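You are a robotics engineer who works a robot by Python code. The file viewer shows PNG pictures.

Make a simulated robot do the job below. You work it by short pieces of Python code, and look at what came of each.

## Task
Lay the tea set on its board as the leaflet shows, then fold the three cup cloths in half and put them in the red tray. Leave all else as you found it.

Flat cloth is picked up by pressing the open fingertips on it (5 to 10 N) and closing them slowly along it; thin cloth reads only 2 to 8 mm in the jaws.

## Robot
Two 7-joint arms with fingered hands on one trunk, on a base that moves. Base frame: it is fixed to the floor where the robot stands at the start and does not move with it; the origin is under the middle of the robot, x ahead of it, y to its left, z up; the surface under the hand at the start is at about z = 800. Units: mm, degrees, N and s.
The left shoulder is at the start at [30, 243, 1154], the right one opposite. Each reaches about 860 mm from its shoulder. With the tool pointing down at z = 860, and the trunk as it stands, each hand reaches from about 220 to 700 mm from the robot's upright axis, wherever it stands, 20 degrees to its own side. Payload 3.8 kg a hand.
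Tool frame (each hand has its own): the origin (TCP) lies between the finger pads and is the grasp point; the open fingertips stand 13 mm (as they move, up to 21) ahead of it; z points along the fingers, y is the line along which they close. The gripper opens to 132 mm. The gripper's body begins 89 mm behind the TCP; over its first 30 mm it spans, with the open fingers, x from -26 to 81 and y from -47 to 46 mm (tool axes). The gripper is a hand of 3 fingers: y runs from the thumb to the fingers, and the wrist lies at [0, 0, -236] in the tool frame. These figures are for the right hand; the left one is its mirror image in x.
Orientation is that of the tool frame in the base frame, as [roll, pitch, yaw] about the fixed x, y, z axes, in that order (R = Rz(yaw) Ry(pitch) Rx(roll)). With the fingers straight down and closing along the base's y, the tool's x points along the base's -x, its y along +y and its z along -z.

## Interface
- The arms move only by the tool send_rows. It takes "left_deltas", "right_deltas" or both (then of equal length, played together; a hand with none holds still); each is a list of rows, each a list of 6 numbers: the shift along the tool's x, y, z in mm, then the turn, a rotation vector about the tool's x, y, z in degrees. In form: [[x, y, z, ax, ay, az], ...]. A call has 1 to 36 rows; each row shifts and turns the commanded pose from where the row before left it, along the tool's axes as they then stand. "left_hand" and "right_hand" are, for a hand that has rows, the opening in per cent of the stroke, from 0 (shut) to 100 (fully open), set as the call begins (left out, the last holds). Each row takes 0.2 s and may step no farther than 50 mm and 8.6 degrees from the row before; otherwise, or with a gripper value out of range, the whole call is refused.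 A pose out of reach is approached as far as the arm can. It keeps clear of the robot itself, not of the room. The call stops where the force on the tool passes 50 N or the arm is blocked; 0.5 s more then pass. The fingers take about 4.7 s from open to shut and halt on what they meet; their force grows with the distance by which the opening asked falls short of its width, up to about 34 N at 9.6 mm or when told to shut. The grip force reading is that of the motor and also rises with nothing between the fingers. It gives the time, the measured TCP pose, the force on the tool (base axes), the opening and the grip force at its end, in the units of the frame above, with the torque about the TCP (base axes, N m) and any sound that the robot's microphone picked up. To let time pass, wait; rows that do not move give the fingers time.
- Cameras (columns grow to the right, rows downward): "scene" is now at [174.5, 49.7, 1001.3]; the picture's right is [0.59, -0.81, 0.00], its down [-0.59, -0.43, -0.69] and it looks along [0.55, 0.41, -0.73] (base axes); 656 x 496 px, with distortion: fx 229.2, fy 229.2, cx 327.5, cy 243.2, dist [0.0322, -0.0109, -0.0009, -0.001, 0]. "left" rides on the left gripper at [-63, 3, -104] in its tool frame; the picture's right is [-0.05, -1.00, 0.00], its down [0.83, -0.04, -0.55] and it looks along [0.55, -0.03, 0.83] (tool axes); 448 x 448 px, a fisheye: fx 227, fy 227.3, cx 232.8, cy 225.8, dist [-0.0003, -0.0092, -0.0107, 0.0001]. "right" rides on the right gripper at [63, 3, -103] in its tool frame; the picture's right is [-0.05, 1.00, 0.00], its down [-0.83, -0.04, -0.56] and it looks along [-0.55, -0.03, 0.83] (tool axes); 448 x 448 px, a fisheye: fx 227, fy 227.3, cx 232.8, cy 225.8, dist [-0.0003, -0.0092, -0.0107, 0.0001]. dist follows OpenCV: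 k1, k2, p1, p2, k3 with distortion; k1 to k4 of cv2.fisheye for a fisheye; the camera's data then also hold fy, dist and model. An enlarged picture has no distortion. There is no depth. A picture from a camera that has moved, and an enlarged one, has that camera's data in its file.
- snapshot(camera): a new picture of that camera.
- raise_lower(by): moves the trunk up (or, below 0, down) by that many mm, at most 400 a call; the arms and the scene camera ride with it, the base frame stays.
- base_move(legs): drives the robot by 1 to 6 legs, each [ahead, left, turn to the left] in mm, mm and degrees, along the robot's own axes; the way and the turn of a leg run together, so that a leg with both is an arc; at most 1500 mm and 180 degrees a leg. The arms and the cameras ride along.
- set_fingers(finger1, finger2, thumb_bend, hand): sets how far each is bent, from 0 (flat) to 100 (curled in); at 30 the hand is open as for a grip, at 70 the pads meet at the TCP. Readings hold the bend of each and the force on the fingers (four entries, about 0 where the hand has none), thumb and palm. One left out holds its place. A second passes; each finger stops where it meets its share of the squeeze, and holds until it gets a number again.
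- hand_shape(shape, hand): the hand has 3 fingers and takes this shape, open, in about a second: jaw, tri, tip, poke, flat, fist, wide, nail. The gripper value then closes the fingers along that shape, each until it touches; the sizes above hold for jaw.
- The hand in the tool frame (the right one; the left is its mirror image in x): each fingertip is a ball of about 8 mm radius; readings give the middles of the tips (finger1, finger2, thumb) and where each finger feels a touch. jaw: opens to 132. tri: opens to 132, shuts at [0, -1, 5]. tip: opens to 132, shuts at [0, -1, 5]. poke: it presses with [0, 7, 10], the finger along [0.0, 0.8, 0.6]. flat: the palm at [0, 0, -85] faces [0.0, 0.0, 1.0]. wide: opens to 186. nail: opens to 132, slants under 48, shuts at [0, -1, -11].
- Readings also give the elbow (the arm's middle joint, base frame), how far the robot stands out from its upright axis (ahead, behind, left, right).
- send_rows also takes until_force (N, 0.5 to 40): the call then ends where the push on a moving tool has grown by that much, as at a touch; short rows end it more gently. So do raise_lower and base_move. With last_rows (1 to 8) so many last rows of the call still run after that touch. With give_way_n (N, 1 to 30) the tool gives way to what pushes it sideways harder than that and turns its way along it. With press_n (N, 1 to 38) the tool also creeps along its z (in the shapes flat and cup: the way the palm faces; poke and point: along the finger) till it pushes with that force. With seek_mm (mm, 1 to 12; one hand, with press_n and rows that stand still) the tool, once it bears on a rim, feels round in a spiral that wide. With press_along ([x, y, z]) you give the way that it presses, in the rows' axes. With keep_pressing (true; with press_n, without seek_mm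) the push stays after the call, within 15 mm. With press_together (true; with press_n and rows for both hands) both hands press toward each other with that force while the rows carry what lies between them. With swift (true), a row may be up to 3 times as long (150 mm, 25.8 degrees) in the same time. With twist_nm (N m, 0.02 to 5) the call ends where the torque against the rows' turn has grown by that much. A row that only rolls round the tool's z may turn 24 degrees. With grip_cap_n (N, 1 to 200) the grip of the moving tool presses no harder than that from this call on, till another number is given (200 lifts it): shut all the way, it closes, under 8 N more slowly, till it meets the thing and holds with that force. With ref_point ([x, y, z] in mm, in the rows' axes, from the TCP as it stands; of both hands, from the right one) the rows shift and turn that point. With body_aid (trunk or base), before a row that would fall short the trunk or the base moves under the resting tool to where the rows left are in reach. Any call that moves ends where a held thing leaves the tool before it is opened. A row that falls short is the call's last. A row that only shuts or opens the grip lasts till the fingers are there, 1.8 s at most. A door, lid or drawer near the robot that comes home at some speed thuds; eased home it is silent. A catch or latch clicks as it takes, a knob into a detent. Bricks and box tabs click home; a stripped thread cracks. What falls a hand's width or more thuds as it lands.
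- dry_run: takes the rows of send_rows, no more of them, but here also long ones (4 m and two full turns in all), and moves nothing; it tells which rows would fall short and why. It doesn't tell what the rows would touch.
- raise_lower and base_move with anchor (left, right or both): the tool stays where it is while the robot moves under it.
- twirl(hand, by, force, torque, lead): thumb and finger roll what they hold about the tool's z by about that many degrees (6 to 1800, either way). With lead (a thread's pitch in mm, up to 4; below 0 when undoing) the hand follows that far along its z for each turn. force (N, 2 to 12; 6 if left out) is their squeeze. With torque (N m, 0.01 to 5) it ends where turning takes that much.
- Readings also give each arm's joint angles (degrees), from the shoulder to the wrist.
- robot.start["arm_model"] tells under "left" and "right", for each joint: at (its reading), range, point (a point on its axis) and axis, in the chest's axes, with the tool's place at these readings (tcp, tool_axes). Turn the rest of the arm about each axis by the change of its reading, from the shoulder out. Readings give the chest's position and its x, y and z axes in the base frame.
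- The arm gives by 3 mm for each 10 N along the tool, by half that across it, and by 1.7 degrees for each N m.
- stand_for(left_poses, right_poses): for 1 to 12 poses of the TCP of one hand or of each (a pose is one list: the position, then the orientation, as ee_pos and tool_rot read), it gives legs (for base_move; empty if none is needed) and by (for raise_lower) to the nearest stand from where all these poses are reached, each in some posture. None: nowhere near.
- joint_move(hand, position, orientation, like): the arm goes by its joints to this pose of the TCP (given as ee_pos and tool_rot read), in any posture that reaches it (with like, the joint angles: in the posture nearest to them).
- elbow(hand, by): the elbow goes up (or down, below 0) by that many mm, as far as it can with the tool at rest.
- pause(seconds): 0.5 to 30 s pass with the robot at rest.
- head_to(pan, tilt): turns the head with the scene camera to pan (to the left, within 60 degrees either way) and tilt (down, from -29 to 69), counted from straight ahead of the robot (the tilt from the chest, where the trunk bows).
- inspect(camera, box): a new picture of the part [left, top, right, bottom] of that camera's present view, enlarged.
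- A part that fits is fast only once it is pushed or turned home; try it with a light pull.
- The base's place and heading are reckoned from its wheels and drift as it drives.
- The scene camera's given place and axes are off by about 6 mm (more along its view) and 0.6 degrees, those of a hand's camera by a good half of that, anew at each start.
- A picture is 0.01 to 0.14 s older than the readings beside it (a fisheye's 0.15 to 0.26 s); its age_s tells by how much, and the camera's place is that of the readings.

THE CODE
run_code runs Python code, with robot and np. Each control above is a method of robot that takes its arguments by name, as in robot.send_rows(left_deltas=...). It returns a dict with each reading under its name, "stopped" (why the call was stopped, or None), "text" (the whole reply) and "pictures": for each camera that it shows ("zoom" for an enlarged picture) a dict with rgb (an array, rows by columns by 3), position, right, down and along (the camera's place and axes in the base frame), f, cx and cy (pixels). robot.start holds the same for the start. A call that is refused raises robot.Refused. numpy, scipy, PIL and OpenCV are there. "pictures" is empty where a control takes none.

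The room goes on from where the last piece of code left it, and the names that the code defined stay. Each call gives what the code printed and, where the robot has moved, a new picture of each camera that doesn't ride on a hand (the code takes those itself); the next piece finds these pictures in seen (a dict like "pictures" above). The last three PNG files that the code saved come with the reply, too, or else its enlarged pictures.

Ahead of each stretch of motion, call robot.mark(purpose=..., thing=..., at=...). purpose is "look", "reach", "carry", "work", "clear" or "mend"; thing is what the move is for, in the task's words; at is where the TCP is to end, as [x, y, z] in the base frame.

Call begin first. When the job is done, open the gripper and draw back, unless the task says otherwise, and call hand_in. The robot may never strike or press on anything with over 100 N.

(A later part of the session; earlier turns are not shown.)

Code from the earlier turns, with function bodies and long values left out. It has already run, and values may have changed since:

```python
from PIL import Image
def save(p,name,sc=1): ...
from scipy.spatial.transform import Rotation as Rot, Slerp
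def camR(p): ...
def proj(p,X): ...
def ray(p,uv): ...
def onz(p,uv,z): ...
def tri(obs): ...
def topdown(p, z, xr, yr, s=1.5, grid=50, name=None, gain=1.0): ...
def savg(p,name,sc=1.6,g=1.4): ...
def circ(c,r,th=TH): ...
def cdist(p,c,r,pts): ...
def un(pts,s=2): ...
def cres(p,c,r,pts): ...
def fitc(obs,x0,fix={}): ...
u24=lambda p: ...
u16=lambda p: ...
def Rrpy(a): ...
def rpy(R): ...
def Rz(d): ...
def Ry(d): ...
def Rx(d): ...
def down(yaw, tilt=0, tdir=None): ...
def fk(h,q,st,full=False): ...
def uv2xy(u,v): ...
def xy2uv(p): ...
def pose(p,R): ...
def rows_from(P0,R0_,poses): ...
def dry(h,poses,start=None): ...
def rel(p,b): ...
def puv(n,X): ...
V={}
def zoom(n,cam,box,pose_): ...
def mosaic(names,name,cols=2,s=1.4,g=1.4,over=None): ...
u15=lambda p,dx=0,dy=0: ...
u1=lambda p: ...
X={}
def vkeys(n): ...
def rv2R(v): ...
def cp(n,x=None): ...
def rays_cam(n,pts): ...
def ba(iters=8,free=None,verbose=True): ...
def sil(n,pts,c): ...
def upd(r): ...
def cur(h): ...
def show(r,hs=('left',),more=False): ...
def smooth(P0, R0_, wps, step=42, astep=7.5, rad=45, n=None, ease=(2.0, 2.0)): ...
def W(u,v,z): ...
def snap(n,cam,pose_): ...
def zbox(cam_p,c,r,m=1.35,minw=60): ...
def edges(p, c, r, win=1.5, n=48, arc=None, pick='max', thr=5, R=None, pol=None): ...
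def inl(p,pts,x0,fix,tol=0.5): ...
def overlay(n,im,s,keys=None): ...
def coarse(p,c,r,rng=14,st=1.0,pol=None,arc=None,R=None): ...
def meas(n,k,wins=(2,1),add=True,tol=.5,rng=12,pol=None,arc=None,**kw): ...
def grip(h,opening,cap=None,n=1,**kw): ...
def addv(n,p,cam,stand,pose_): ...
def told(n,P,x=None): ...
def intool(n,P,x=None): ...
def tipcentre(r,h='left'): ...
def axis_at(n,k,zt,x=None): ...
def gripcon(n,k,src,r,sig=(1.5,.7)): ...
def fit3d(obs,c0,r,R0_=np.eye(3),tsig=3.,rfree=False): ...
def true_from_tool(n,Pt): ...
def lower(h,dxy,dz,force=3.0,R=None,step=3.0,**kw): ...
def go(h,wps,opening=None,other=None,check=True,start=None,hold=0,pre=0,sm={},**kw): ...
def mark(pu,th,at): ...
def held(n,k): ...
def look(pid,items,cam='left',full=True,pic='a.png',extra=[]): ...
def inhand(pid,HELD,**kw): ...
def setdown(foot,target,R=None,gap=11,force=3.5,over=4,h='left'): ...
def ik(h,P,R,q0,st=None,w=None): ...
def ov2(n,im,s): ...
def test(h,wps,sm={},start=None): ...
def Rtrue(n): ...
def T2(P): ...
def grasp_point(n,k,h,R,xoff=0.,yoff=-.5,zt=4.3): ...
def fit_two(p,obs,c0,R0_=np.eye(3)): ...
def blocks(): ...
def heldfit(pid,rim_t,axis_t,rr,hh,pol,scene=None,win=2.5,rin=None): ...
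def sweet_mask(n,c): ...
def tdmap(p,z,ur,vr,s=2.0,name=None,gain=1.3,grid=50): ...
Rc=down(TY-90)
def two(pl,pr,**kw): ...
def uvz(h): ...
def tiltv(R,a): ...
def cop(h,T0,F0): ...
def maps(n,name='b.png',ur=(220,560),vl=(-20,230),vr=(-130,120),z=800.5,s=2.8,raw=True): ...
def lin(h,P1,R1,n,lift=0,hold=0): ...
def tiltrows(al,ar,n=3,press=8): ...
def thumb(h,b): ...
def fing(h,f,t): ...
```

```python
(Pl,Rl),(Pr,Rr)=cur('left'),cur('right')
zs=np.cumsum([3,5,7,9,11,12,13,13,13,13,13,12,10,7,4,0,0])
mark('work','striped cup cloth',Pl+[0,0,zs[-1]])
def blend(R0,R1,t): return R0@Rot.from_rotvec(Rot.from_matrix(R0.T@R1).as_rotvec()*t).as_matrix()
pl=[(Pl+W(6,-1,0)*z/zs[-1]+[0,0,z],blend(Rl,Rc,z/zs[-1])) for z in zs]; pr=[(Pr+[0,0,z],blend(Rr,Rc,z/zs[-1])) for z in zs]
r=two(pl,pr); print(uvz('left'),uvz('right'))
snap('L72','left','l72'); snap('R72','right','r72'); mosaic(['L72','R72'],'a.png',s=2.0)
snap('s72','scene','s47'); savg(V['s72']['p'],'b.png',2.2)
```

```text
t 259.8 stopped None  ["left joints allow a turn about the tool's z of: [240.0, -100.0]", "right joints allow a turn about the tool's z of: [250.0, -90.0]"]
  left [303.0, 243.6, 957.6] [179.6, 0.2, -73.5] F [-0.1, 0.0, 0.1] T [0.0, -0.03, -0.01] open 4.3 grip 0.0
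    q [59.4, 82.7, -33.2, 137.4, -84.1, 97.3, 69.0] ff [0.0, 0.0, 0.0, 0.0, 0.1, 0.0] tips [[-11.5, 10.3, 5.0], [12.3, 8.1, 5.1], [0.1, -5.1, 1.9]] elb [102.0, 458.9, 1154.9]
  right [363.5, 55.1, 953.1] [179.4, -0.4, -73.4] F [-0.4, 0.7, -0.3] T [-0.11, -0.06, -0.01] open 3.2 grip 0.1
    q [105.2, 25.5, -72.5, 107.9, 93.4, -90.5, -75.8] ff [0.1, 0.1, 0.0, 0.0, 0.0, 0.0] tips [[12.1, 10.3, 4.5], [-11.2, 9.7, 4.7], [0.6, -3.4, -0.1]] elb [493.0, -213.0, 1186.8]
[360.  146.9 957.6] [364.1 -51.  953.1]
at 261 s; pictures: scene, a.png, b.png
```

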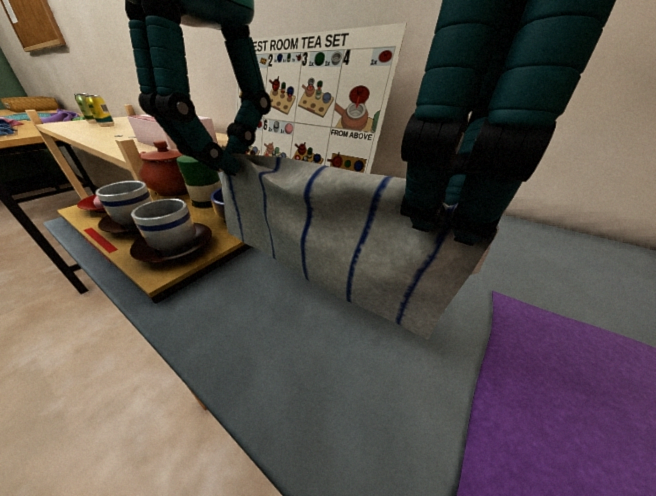

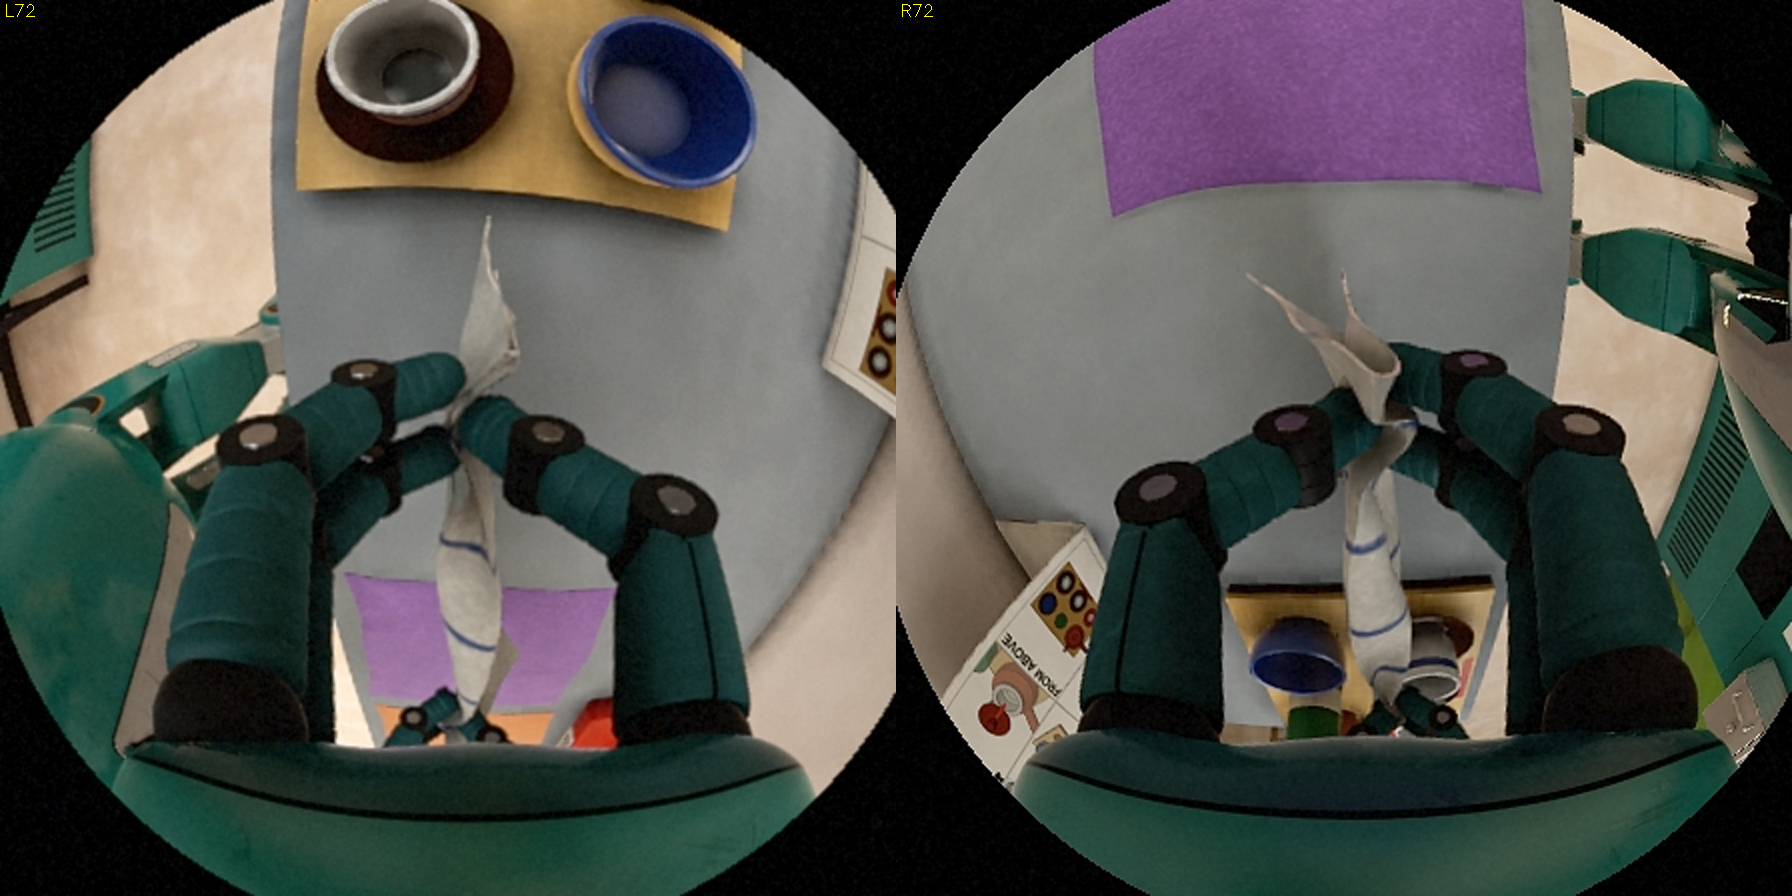

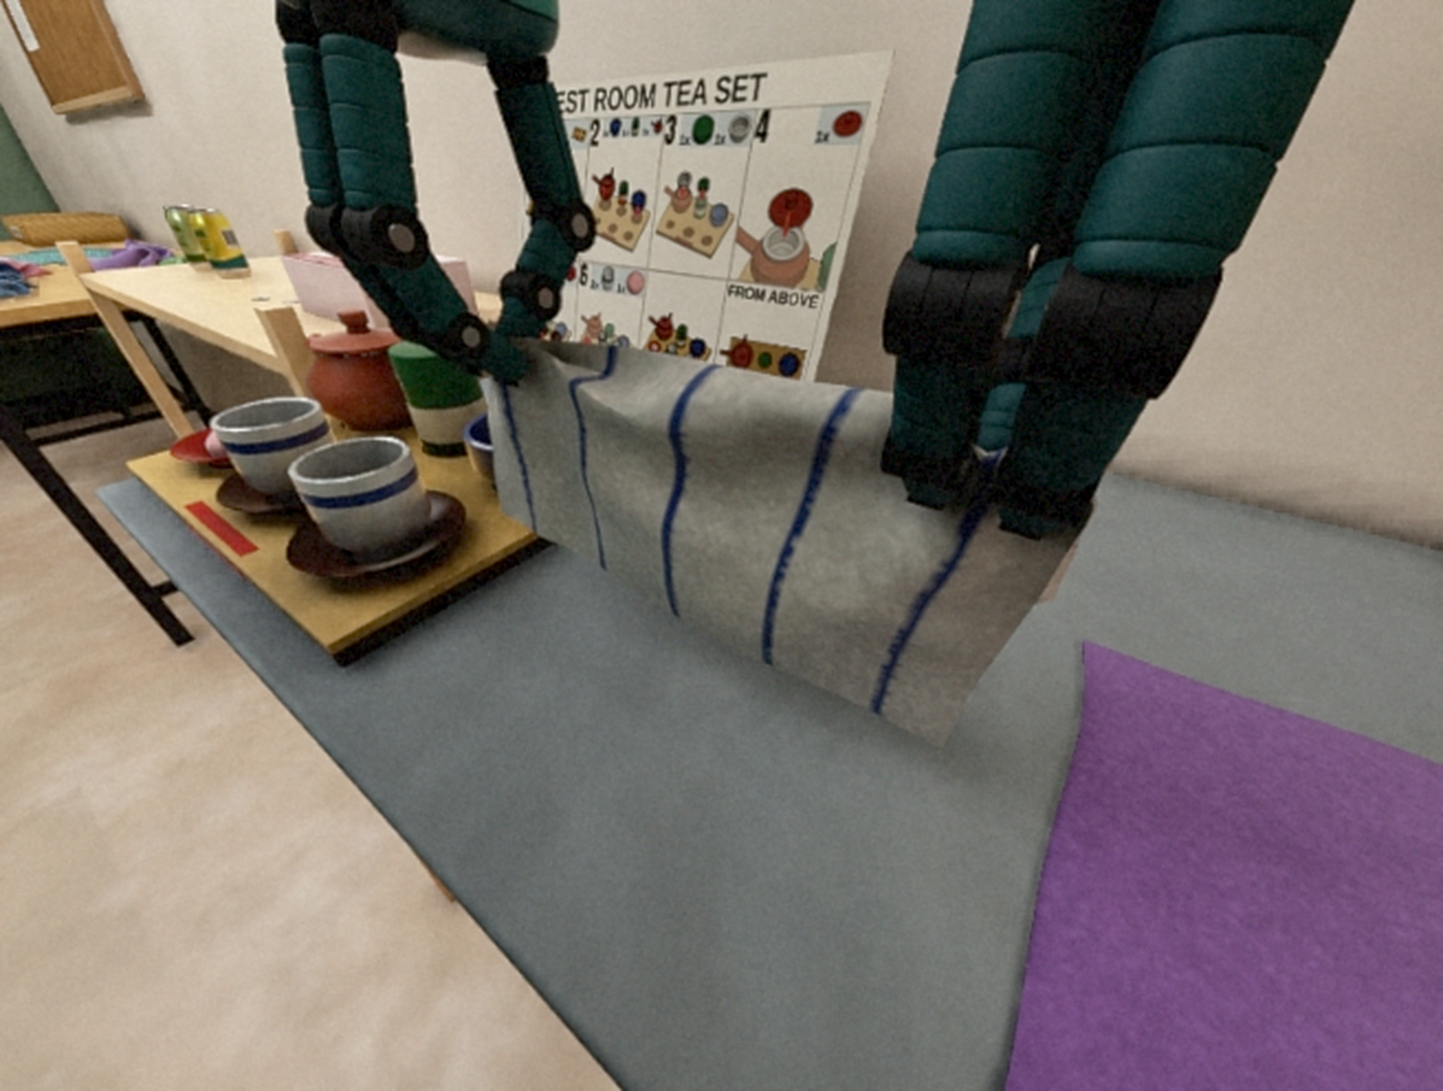

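```python
def tl(a): return tiltv(Rc,-a)   # fingers point away from the robot by a degrees
print(tl(20)[:,2], W(1,0,0))
def seq(su,sv):
    du,dv=37-su,-119-sv; L=[];Rr_=[]
    def add(u,vl,vr,z,R): L.append((W(u+du,vl+dv,z),R)); Rr_.append((W(u+du,vr+dv,z),R))
    add(420,-418,-618,955,tl(5)); add(530,-418,-618,918,tl(12)); add(640,-418,-618,865,tl(20)); add(685,-418,-618,822,tl(20)); add(712,-418,-618,835,tl(20)); add(690,-418,-618,900,tl(20))
    add(400,-160,-360,900,tl(0)); add(352,-138,-340,812,tiltv(Rc,2)); add(360,-138,-340,955,tl(0)); add(530,-418,-618,918,tl(12));add(712,-418,-618,835,tl(20)); add(690,-418,-618,900,tl(20)); add(352,-428,-632,812,tiltv(Rc,2)); add(360,-428,-632,955,tl(0))
    return L,Rr_
for su,sv in [(37,-430),(37,-480),(55,-430),(55,-480),(55,-518),(70,-480),(70,-518)]:
    L,Rr_=seq(su,sv)
    t=robot.dry_run(left_deltas=rows_from(*cur('left'),L[:9]),right_deltas=rows_from(*cur('right'),Rr_[:9]))['text']
    L2=L[:1]+L[9:]; R2=Rr_[:1]+Rr_[9:]
    t2=robot.dry_run(left_deltas=rows_from(*cur('left'),L2),right_deltas=rows_from(*cur('right'),R2))['text']
    print(su,sv,t[:330].replace('\n',' | '),'\n     ',t2[:200].replace('\n',' | '))
```

```text
[ 0.3  0.1 -0.9] [1.  0.3 0. ]
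37 -430 every row is in reach | left fingertips at the last pose, as now bent (base frame): [[283.0, 277.0, 950.0], [291.0, 254.0, 950.0], [301.0, 270.0, 954.0]] | right fingertips at the last pose, as now bent (base frame): [[348.0, 61.0, 950.0], [341.0, 84.0, 950.0], [357.0, 76.0, 955.0]] 
      every row is in reach | left fingertips at the last pose, as now bent (base frame): [[366.0, -1.0, 950.0], [373.0, -24.0, 950.0], [383.0, -8.0, 954.0]] | right fingertips at the last pose, as now bent (ba
37 -480 every row is in reach | left fingertips at the last pose, as now bent (base frame): [[269.0, 325.0, 950.0], [276.0, 302.0, 950.0], [286.0, 318.0, 954.0]] | right fingertips at the last pose, as now bent (base frame): [[334.0, 109.0, 950.0], [327.0, 132.0, 950.0], [343.0, 124.0, 955.0]] 
      every row is in reach | left fingertips at the last pose, as now bent (base frame): [[351.0, 47.0, 950.0], [359.0, 24.0, 950.0], [369.0, 40.0, 954.0]] | right fingertips at the last pose, as now bent (bas
55 -430 every row is in reach | left fingertips at the last pose, as now bent (base frame): [[266.0, 272.0, 950.0], [273.0, 249.0, 950.0], [283.0, 265.0, 954.0]] | right fingertips at the last pose, as now bent (base frame): [[331.0, 56.0, 950.0], [324.0, 79.0, 950.0], [340.0, 71.0, 955.0]] 
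      every row is in reach | left fingertips at the last pose, as now bent (base frame): [[348.0, -6.0, 950.0], [356.0, -29.0, 950.0], [366.0, -13.0, 954.0]] | right fingertips at the last pose, as now bent (b
55 -480 every row is in reach | left fingertips at the last pose, as now bent (base frame): [[251.0, 320.0, 950.0], [259.0, 297.0, 950.0], [269.0, 313.0, 954.0]] | right fingertips at the last pose, as now bent (base frame): [[316.0, 104.0, 950.0], [310.0, 127.0, 950.0], [326.0, 119.0, 955.0]] 
      every row is in reach | left fingertips at the last pose, as now bent (base frame): [[334.0, 42.0, 950.0], [342.0, 19.0, 950.0], [352.0, 35.0, 954.0]] | right fingertips at the last pose, as now bent (bas
55 -518 every row is in reach | left fingertips at the last pose, as now bent (base frame): [[241.0, 356.0, 950.0], [248.0, 334.0, 950.0], [258.0, 349.0, 954.0]] | right fingertips at the last pose, as now bent (base frame): [[306.0, 140.0, 950.0], [299.0, 163.0, 950.0], [315.0, 155.0, 955.0]] 
      every row is in reach | left fingertips at the last pose, as now bent (base frame): [[323.0, 78.0, 950.0], [331.0, 56.0, 950.0], [341.0, 71.0, 954.0]] | right fingertips at the last pose, as now bent (bas
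70 -480 every row is in reach | left fingertips at the last pose, as now bent (base frame): [[237.0, 316.0, 949.0], [245.0, 293.0, 949.0], [255.0, 308.0, 954.0]] | right fingertips at the last pose, as now bent (base frame): [[302.0, 99.0, 950.0], [295.0, 122.0, 950.0], [311.0, 115.0, 955.0]] 
      every row is in reach | left fingertips at the last pose, as now bent (base frame): [[320.0, 38.0, 950.0], [327.0, 15.0, 950.0], [337.0, 30.0, 954.0]] | right fingertips at the last pose, as now bent (bas
70 -518 every row is in reach | left fingertips at the last pose, as now bent (base frame): [[226.0, 352.0, 949.0], [234.0, 329.0, 949.0], [244.0, 345.0, 954.0]] | right fingertips at the last pose, as now bent (base frame): [[291.0, 136.0, 950.0], [285.0, 159.0, 950.0], [300.0, 151.0, 955.0]] 
      every row is in reach | left fingertips at the last pose, as now bent (base frame): [[309.0, 74.0, 950.0], [317.0, 51.0, 950.0], [327.0, 67.0, 954.0]] | right fingertips at the last pose, as now bent (bas
at 261 s; pictures: scene
```

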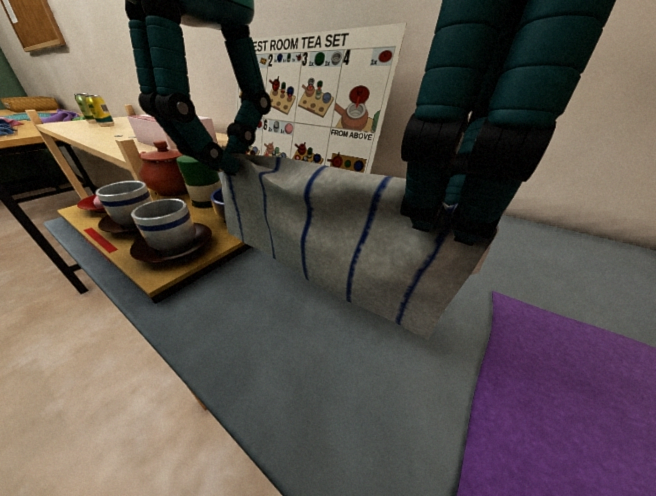

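```python
mark('carry','striped cup cloth',W(368,-164,957))
r=upd(robot.head_to(pan=-5,tilt=33))
r=upd(robot.base_move(legs=[[8,-311,0]])); show(r,('left','right')); print(r['robot x, y, heading'],xy2uv(np.array(r['robot x, y, heading'][:2])))
STAND=5; X['B:5']=X['B:4'].copy()
print(uvz('left'),uvz('right'))
snap('s73','scene','s73'); savg(V['s73']['p'],'a.png',2.2)
snap('L73','left','l73'); snap('R73','right','r73'); mosaic(['L73','R73'],'b.png',s=2.0)
```

```text
t 265.8 stopped None  []
  left [404.3, -61.6, 957.2] [-179.9, 0.2, -73.5] F [0.1, 0.4, 0.0] T [-0.07, 0.01, 0.0] open 4.3 grip 0.1
    q [59.1, 82.9, -33.1, 137.8, -84.5, 96.9, 69.1] ff [0.1, 0.1, 0.0, 0.0, 0.1, 0.1] tips [[-11.5, 10.3, 5.0], [12.3, 8.1, 5.1], [0.1, -5.1, 1.9]] elb [200.9, 154.0, 1154.9]
  right [464.8, -249.8, 953.1] [179.8, -0.1, -73.4] F [-0.2, 0.8, -0.2] T [-0.14, -0.04, -0.01] open 3.2 grip 0.1
    q [105.1, 25.7, -72.5, 108.4, 92.9, -90.3, -75.5] ff [0.1, 0.1, 0.0, 0.1, 0.1, 0.0] tips [[12.1, 10.3, 4.5], [-11.2, 9.7, 4.7], [0.6, -3.4, -0.1]] elb [594.1, -518.9, 1187.1]
[172.0, -409.9, 16.3] [  47.7 -442. ]
[ 369.9 -174.5  957.2] [ 374.1 -372.2  953.1]
at 266 s; pictures: scene, a.png, b.png
```

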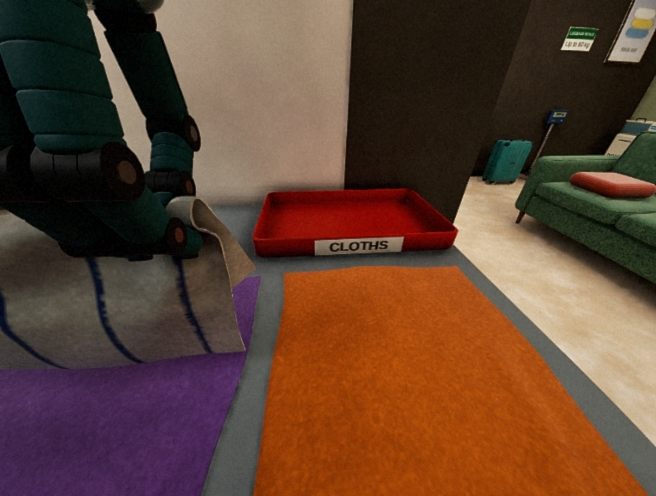

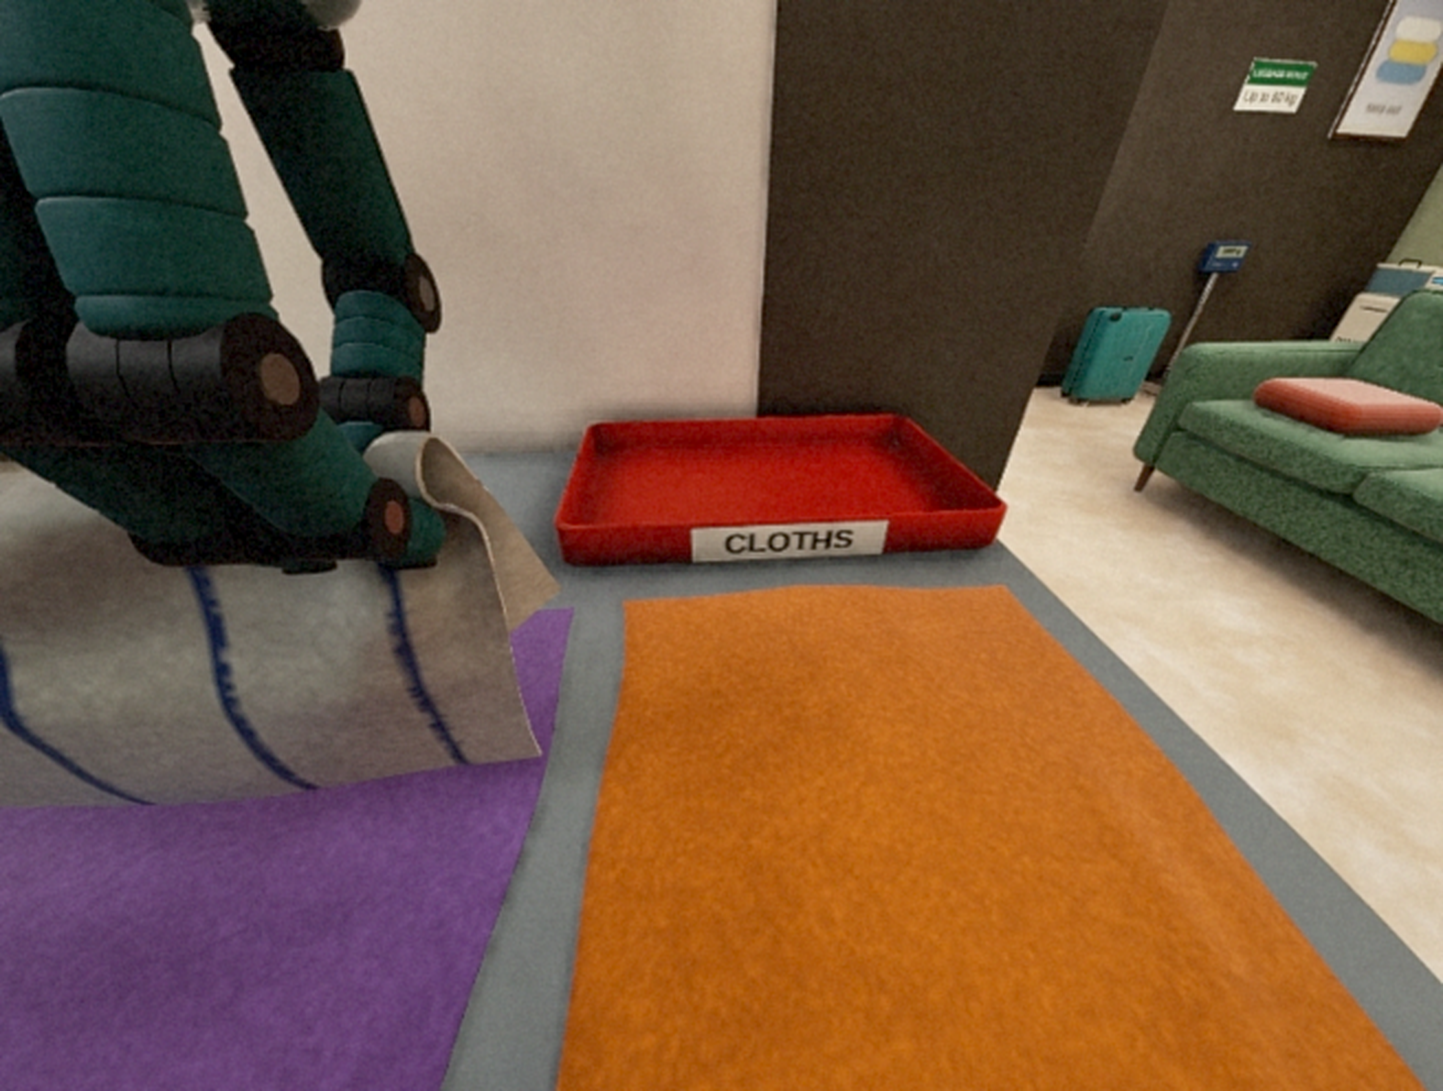

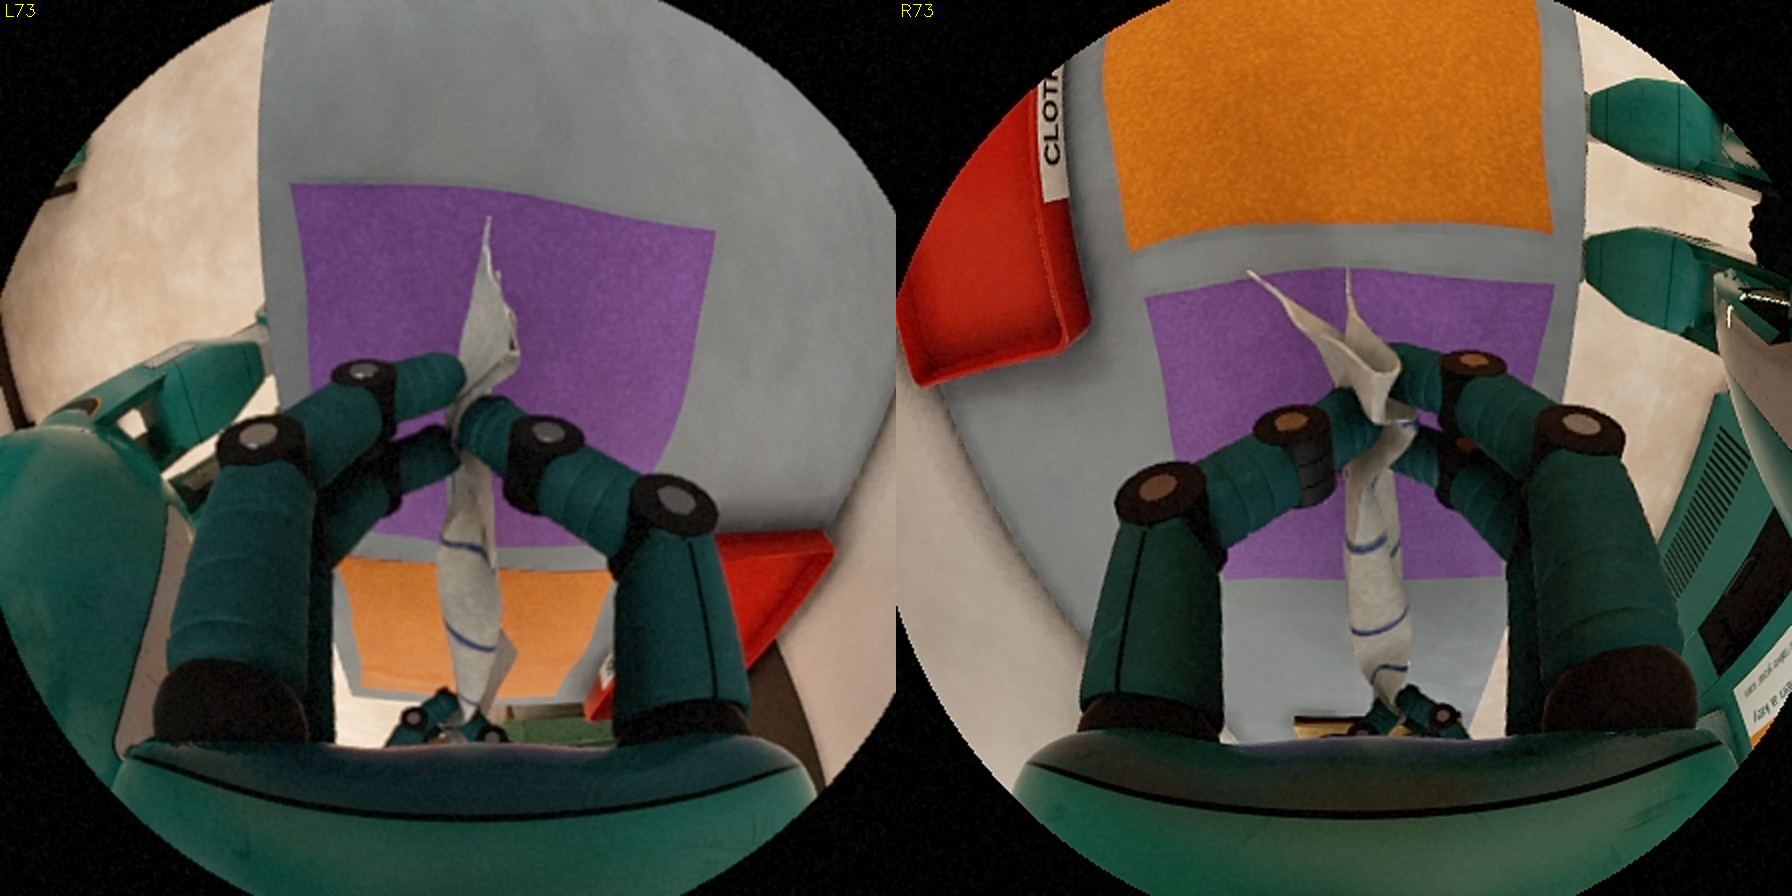

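```python
zoom('s73_t','scene',[235,170,475,290],'s73')
a=tdmap(cp('s73_t'),835,(500,800),(-720,-320),s=2.3,gain=1.8); b=tdmap(cp('s73_t'),801,(500,800),(-720,-320),s=2.3,gain=1.8)
Image.fromarray(np.hstack([a,b])).save('a.png')
a=tdmap(cp('R73'),835,(230,800),(-700,-300),s=1.6,gain=1.6); b=tdmap(cp('R73'),800.5,(230,800),(-700,-300),s=1.6,gain=1.6); c=tdmap(cp('L73'),800.5,(230,800),(-480,-80),s=1.6,gain=1.6)
Image.fromarray(np.hstack([c,b,a])).save('b.png')
savg(V['s73_t']['p'],'c.png',2.2,g=1.8)
```

```text
at 266 s; pictures: a.png, b.png, c.png
```

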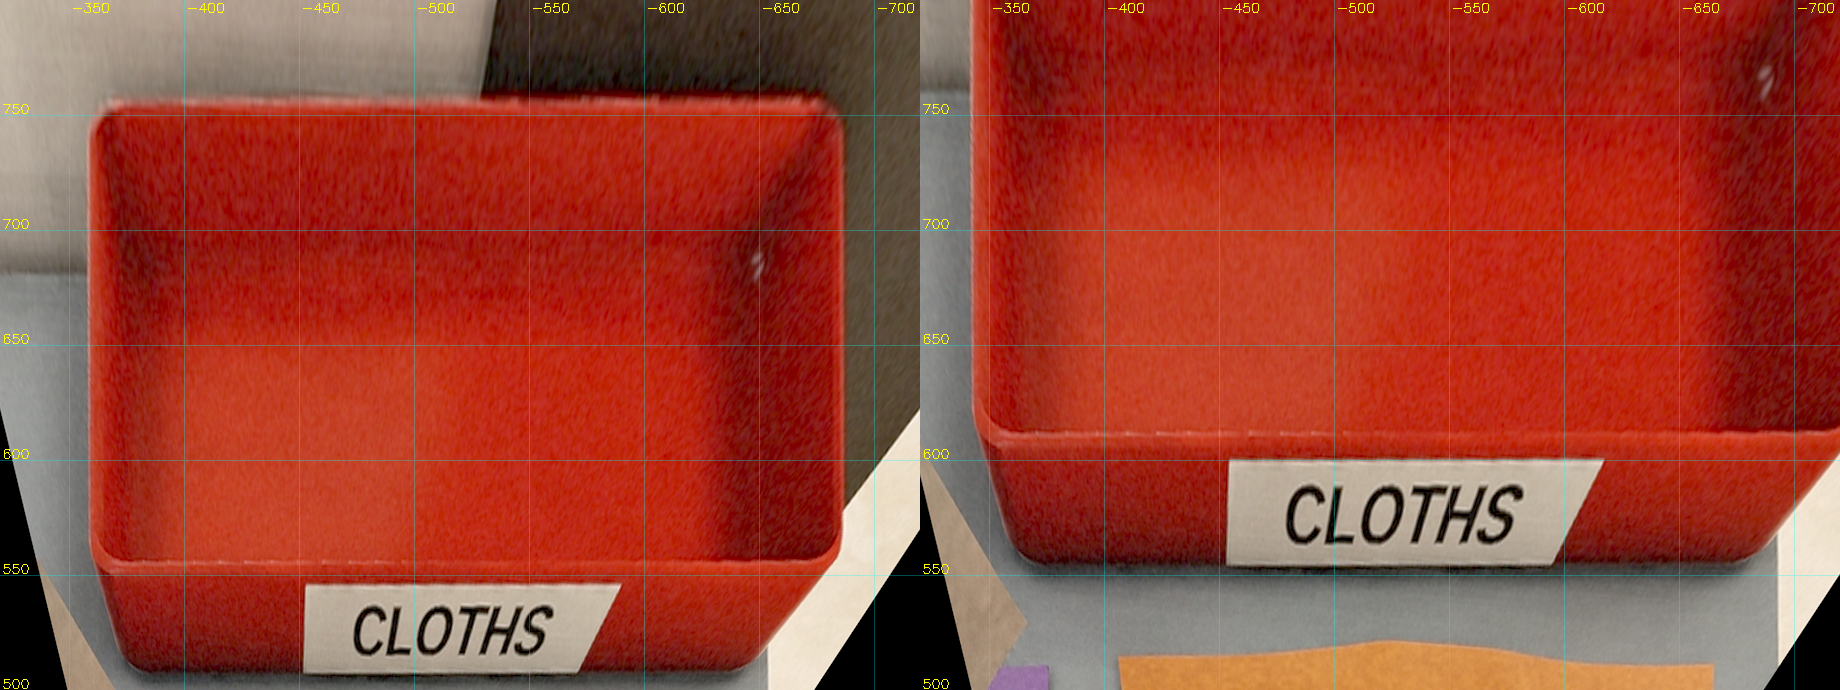

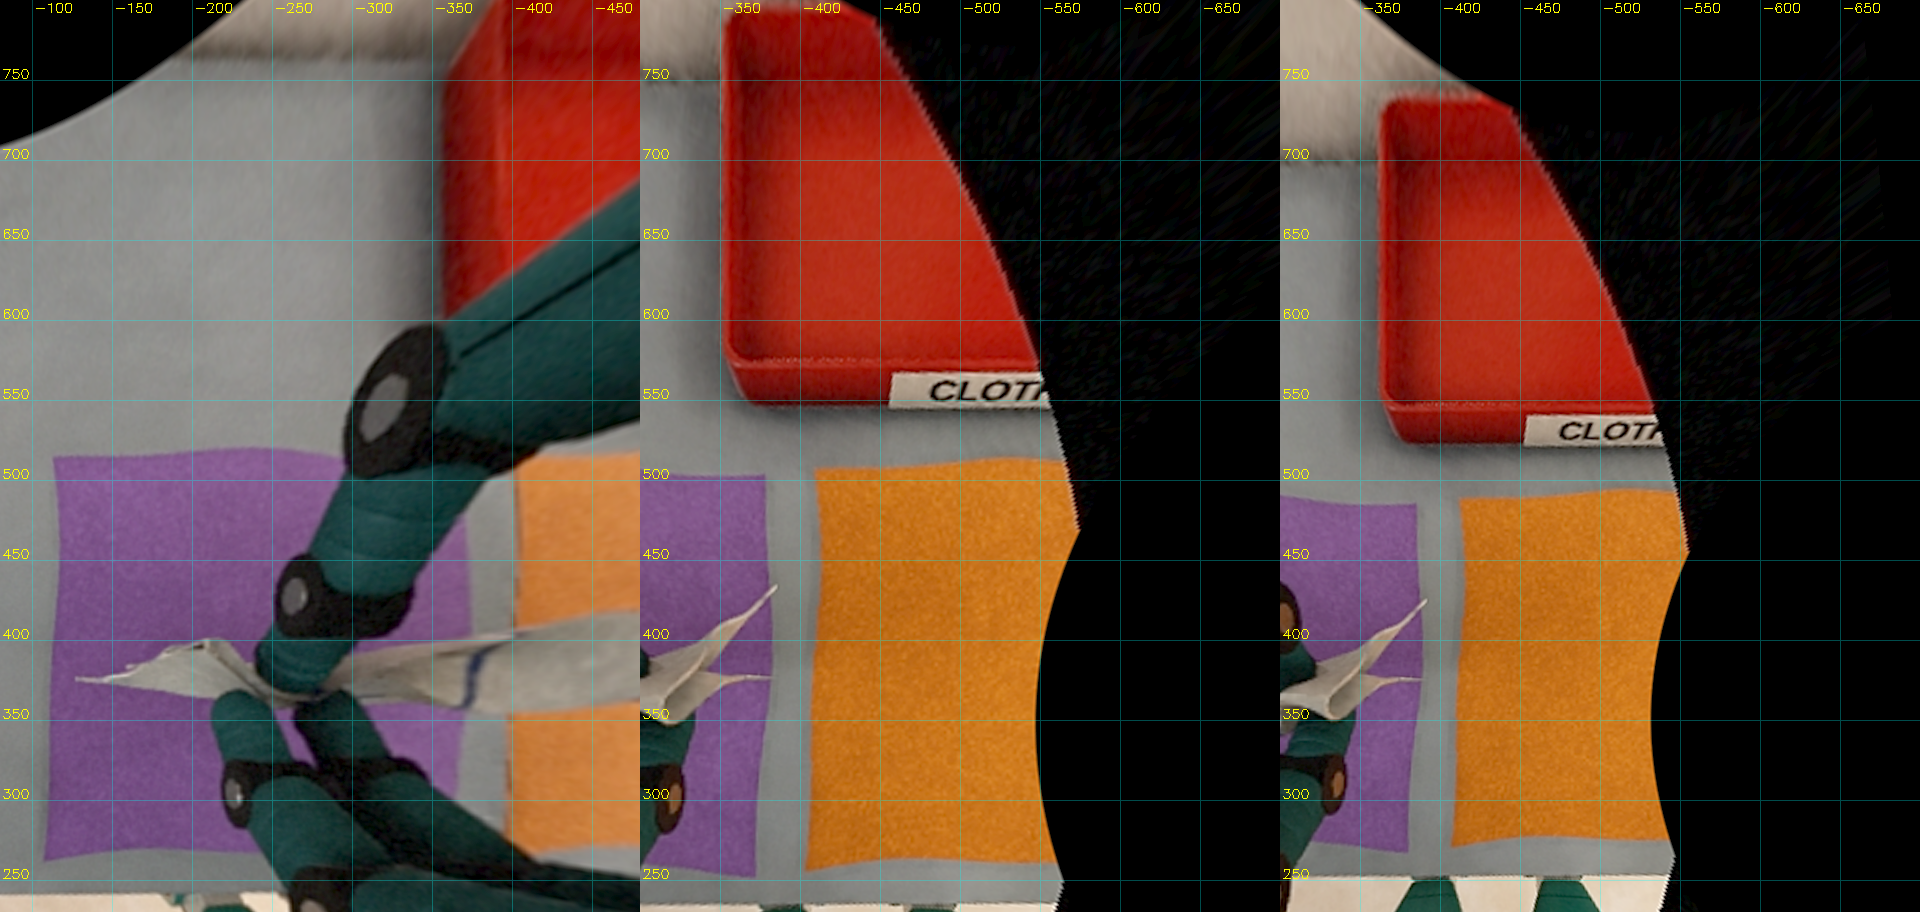

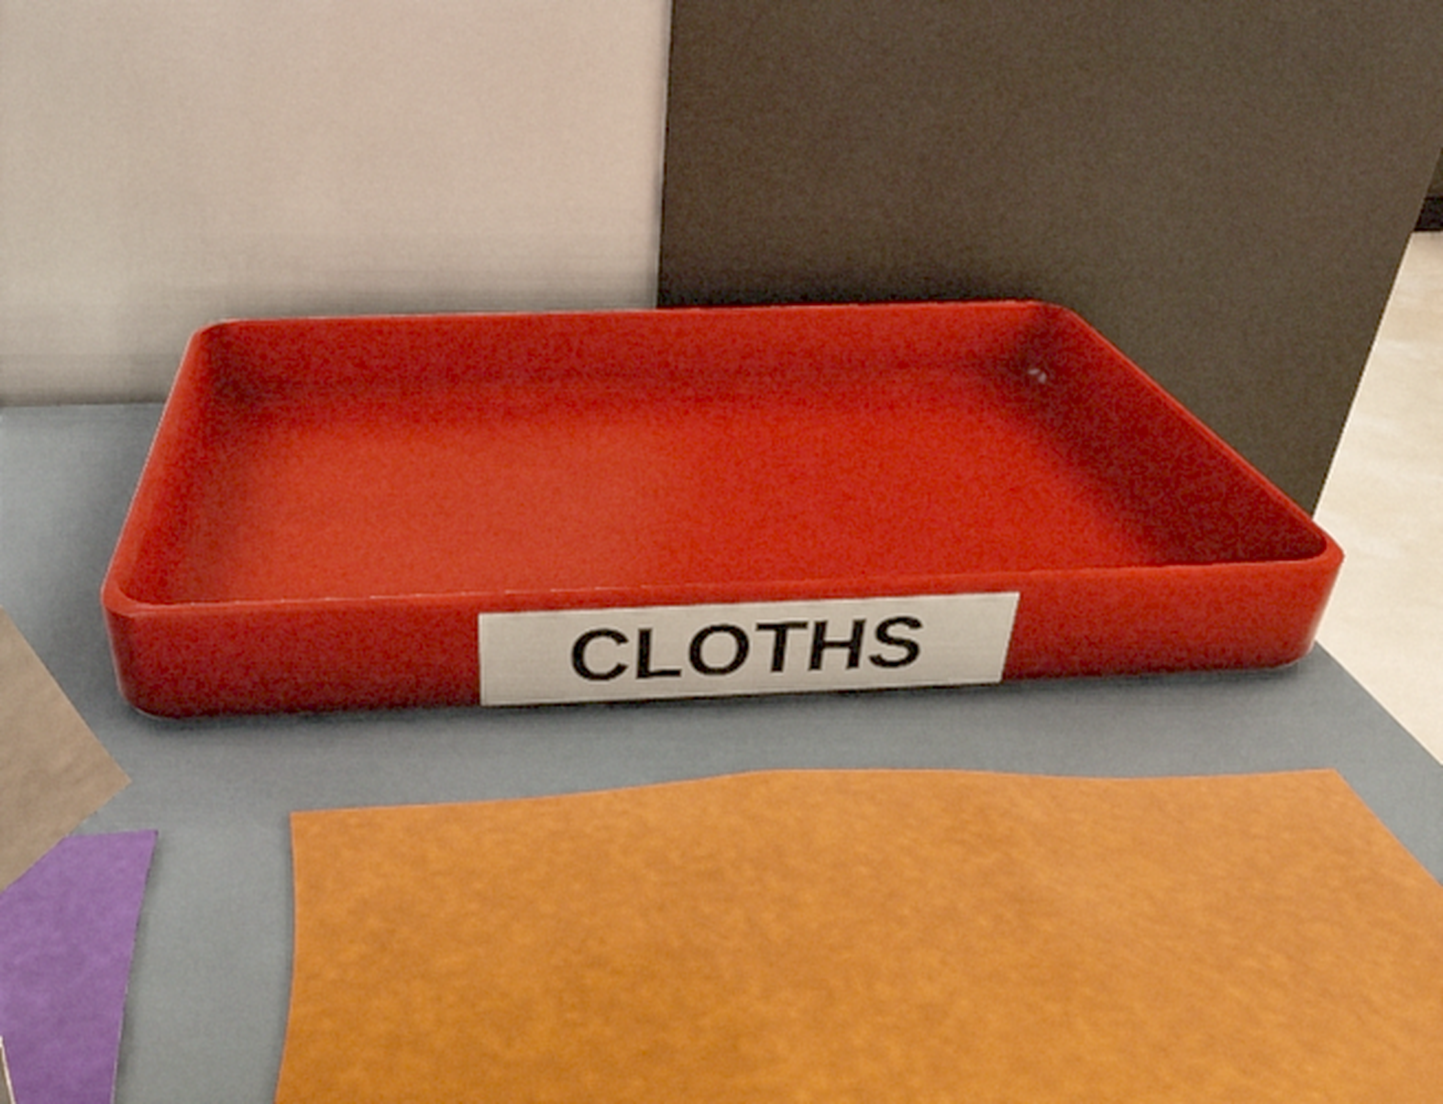

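```python
def pair(wps,sep,sm={},hold=2,dz=3.5,ol=None,orr=None,run=True,**kw):
    # wps: (u,v,z,tilt) of the point between the hands
    (Pl,Rl),(Pr,Rr)=cur('left'),cur('right'); M=(Pl+Pr)/2; d0=(Pl-Pr)/2; d1=W(0,sep/2,dz/2)
    Rm=blend(Rl,Rr,.5); ps=smooth(M,Rm,[(W(u,v,z),tl(a)) for u,v,z,a in wps],**sm); n=len(ps); pl=[];pr=[]
    for i,(P,R) in enumerate(ps):
        t=min(1,(i+1)/min(n,6)); d=d0+(d1-d0)*t
        pl.append((P+d,R@blend(Rm.T@Rl,np.eye(3),t))); pr.append((P-d,R@blend(Rm.T@Rr,np.eye(3),t)))
    pl+=[pl[-1]]*hold; pr+=[pr[-1]]*hold
    a=dict(left_deltas=rows_from(Pl,Rl,pl),right_deltas=rows_from(Pr,Rr,pr))
    t=robot.dry_run(**a)['text']
    if not t.startswith('every row') or not run: print(len(pl),'rows NOT MOVED',t[:400]); return None
    if ol is not None: a['left_hand']=ol/1.32
    if orr is not None: a['right_hand']=orr/1.32
    r=upd(robot.send_rows(**a,**kw)); show(r,('left','right')); print(len(pl),'rows',uvz('left'),uvz('right')); return r
VM=-525.5
mark('carry','striped cup cloth',W(670,VM+99,832))
r=pair([(420,-470,952,4),(480,VM,935,10),(528,VM,916,13)],198,sm=dict(step=26,rad=40,ease=(3,1.5)),hold=0)
r=r and pair([(585,VM,896,16),(612,VM,878,17),(645,VM,850,18),(666,VM,834,18)],198,sm=dict(step=13,rad=20,ease=(0.8,2.5)),hold=2)
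def tmaps(n,z=806):
    snap('L%d'%n,'left','l%d'%n); snap('R%d'%n,'right','r%d'%n); mosaic(['L%d'%n,'R%d'%n],'a.png',s=2.0,g=1.6)
    a=tdmap(cp('L%d'%n),z,(520,790),(-640,-330),s=2.8,gain=1.6); b=tdmap(cp('R%d'%n),z,(520,790),(-710,-400),s=2.8,gain=1.6)
    Image.fromarray(np.hstack([a,b])).save('b.png')
    zoom('s%d_t'%n,'scene',[235,160,475,290],'s73'); savg(V['s%d_t'%n]['p'],'c.png',2.0,g=1.7)
tmaps(74)
```

```text
t 269.9 stopped None  ["left joints allow a turn about the tool's z of: [260.0, -100.0]", "right joints allow a turn about the tool's z of: [290.0, -60.0]"]
  left [627.6, -257.8, 917.9] [-167.0, -0.1, -73.3] F [0.0, 0.3, -0.1] T [-0.07, -0.02, -0.01] open 4.3 grip 0.1
    q [91.4, 36.1, -66.7, 101.7, -109.2, 92.8, 83.0] ff [0.0, 0.0, 0.1, 0.1, 0.0, 0.0] tips [[-11.5, 10.3, 5.0], [12.3, 8.1, 5.1], [0.1, -5.1, 1.9]] elb [434.0, -11.1, 1129.1]
  right [684.4, -447.4, 914.5] [-167.2, -0.2, -73.3] F [-0.4, 0.9, -0.2] T [-0.15, -0.07, -0.04] open 3.2 grip 0.0
    q [89.2, 65.8, -72.9, 115.2, 77.5, -79.6, -109.5] ff [0.0, 0.0, 0.1, 0.0, 0.1, 0.0] tips [[12.1, 10.3, 4.5], [-11.2, 9.7, 4.7], [0.6, -3.4, -0.1]] elb [581.0, -753.9, 1177.0]
16 rows [ 527.8 -426.4  917.9] [ 528.1 -624.3  914.5]
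t 273.5 stopped None  ["left joints allow a turn about the tool's z of: [230.0, -130.0]", "right joints allow a turn about the tool's z of: [360.0, -50.0]"]
  left [759.8, -219.3, 835.9] [-162.0, 0.1, -73.4] F [-0.2, -0.1, 0.5] T [-0.01, 0.0, 0.0] open 4.3 grip 0.0
    q [89.3, 25.0, -71.3, 65.8, -117.4, 75.5, 61.5] ff [0.0, 0.0, 0.0, 0.0, 0.0, 0.1] tips [[-11.5, 10.3, 5.0], [12.3, 8.1, 5.1], [0.1, -5.1, 1.9]] elb [451.0, -63.9, 1094.9]
  right [816.9, -408.2, 833.0] [-161.9, 0.2, -73.3] F [-0.4, 0.6, -0.2] T [-0.1, -0.07, -0.04] open 3.2 grip 0.0
    q [84.8, 49.9, -75.4, 81.0, 69.7, -67.1, -126.4] ff [0.0, 0.0, 0.0, 0.1, 0.0, 0.0] tips [[12.1, 10.3, 4.5], [-11.2, 9.7, 4.7], [0.6, -3.4, -0.1]] elb [600.0, -682.9, 1118.9]
17 rows [ 665.5 -427.2  835.9] [ 666.2 -624.6  833. ]
at 274 s; pictures: scene, a.png, b.png, c.png
```

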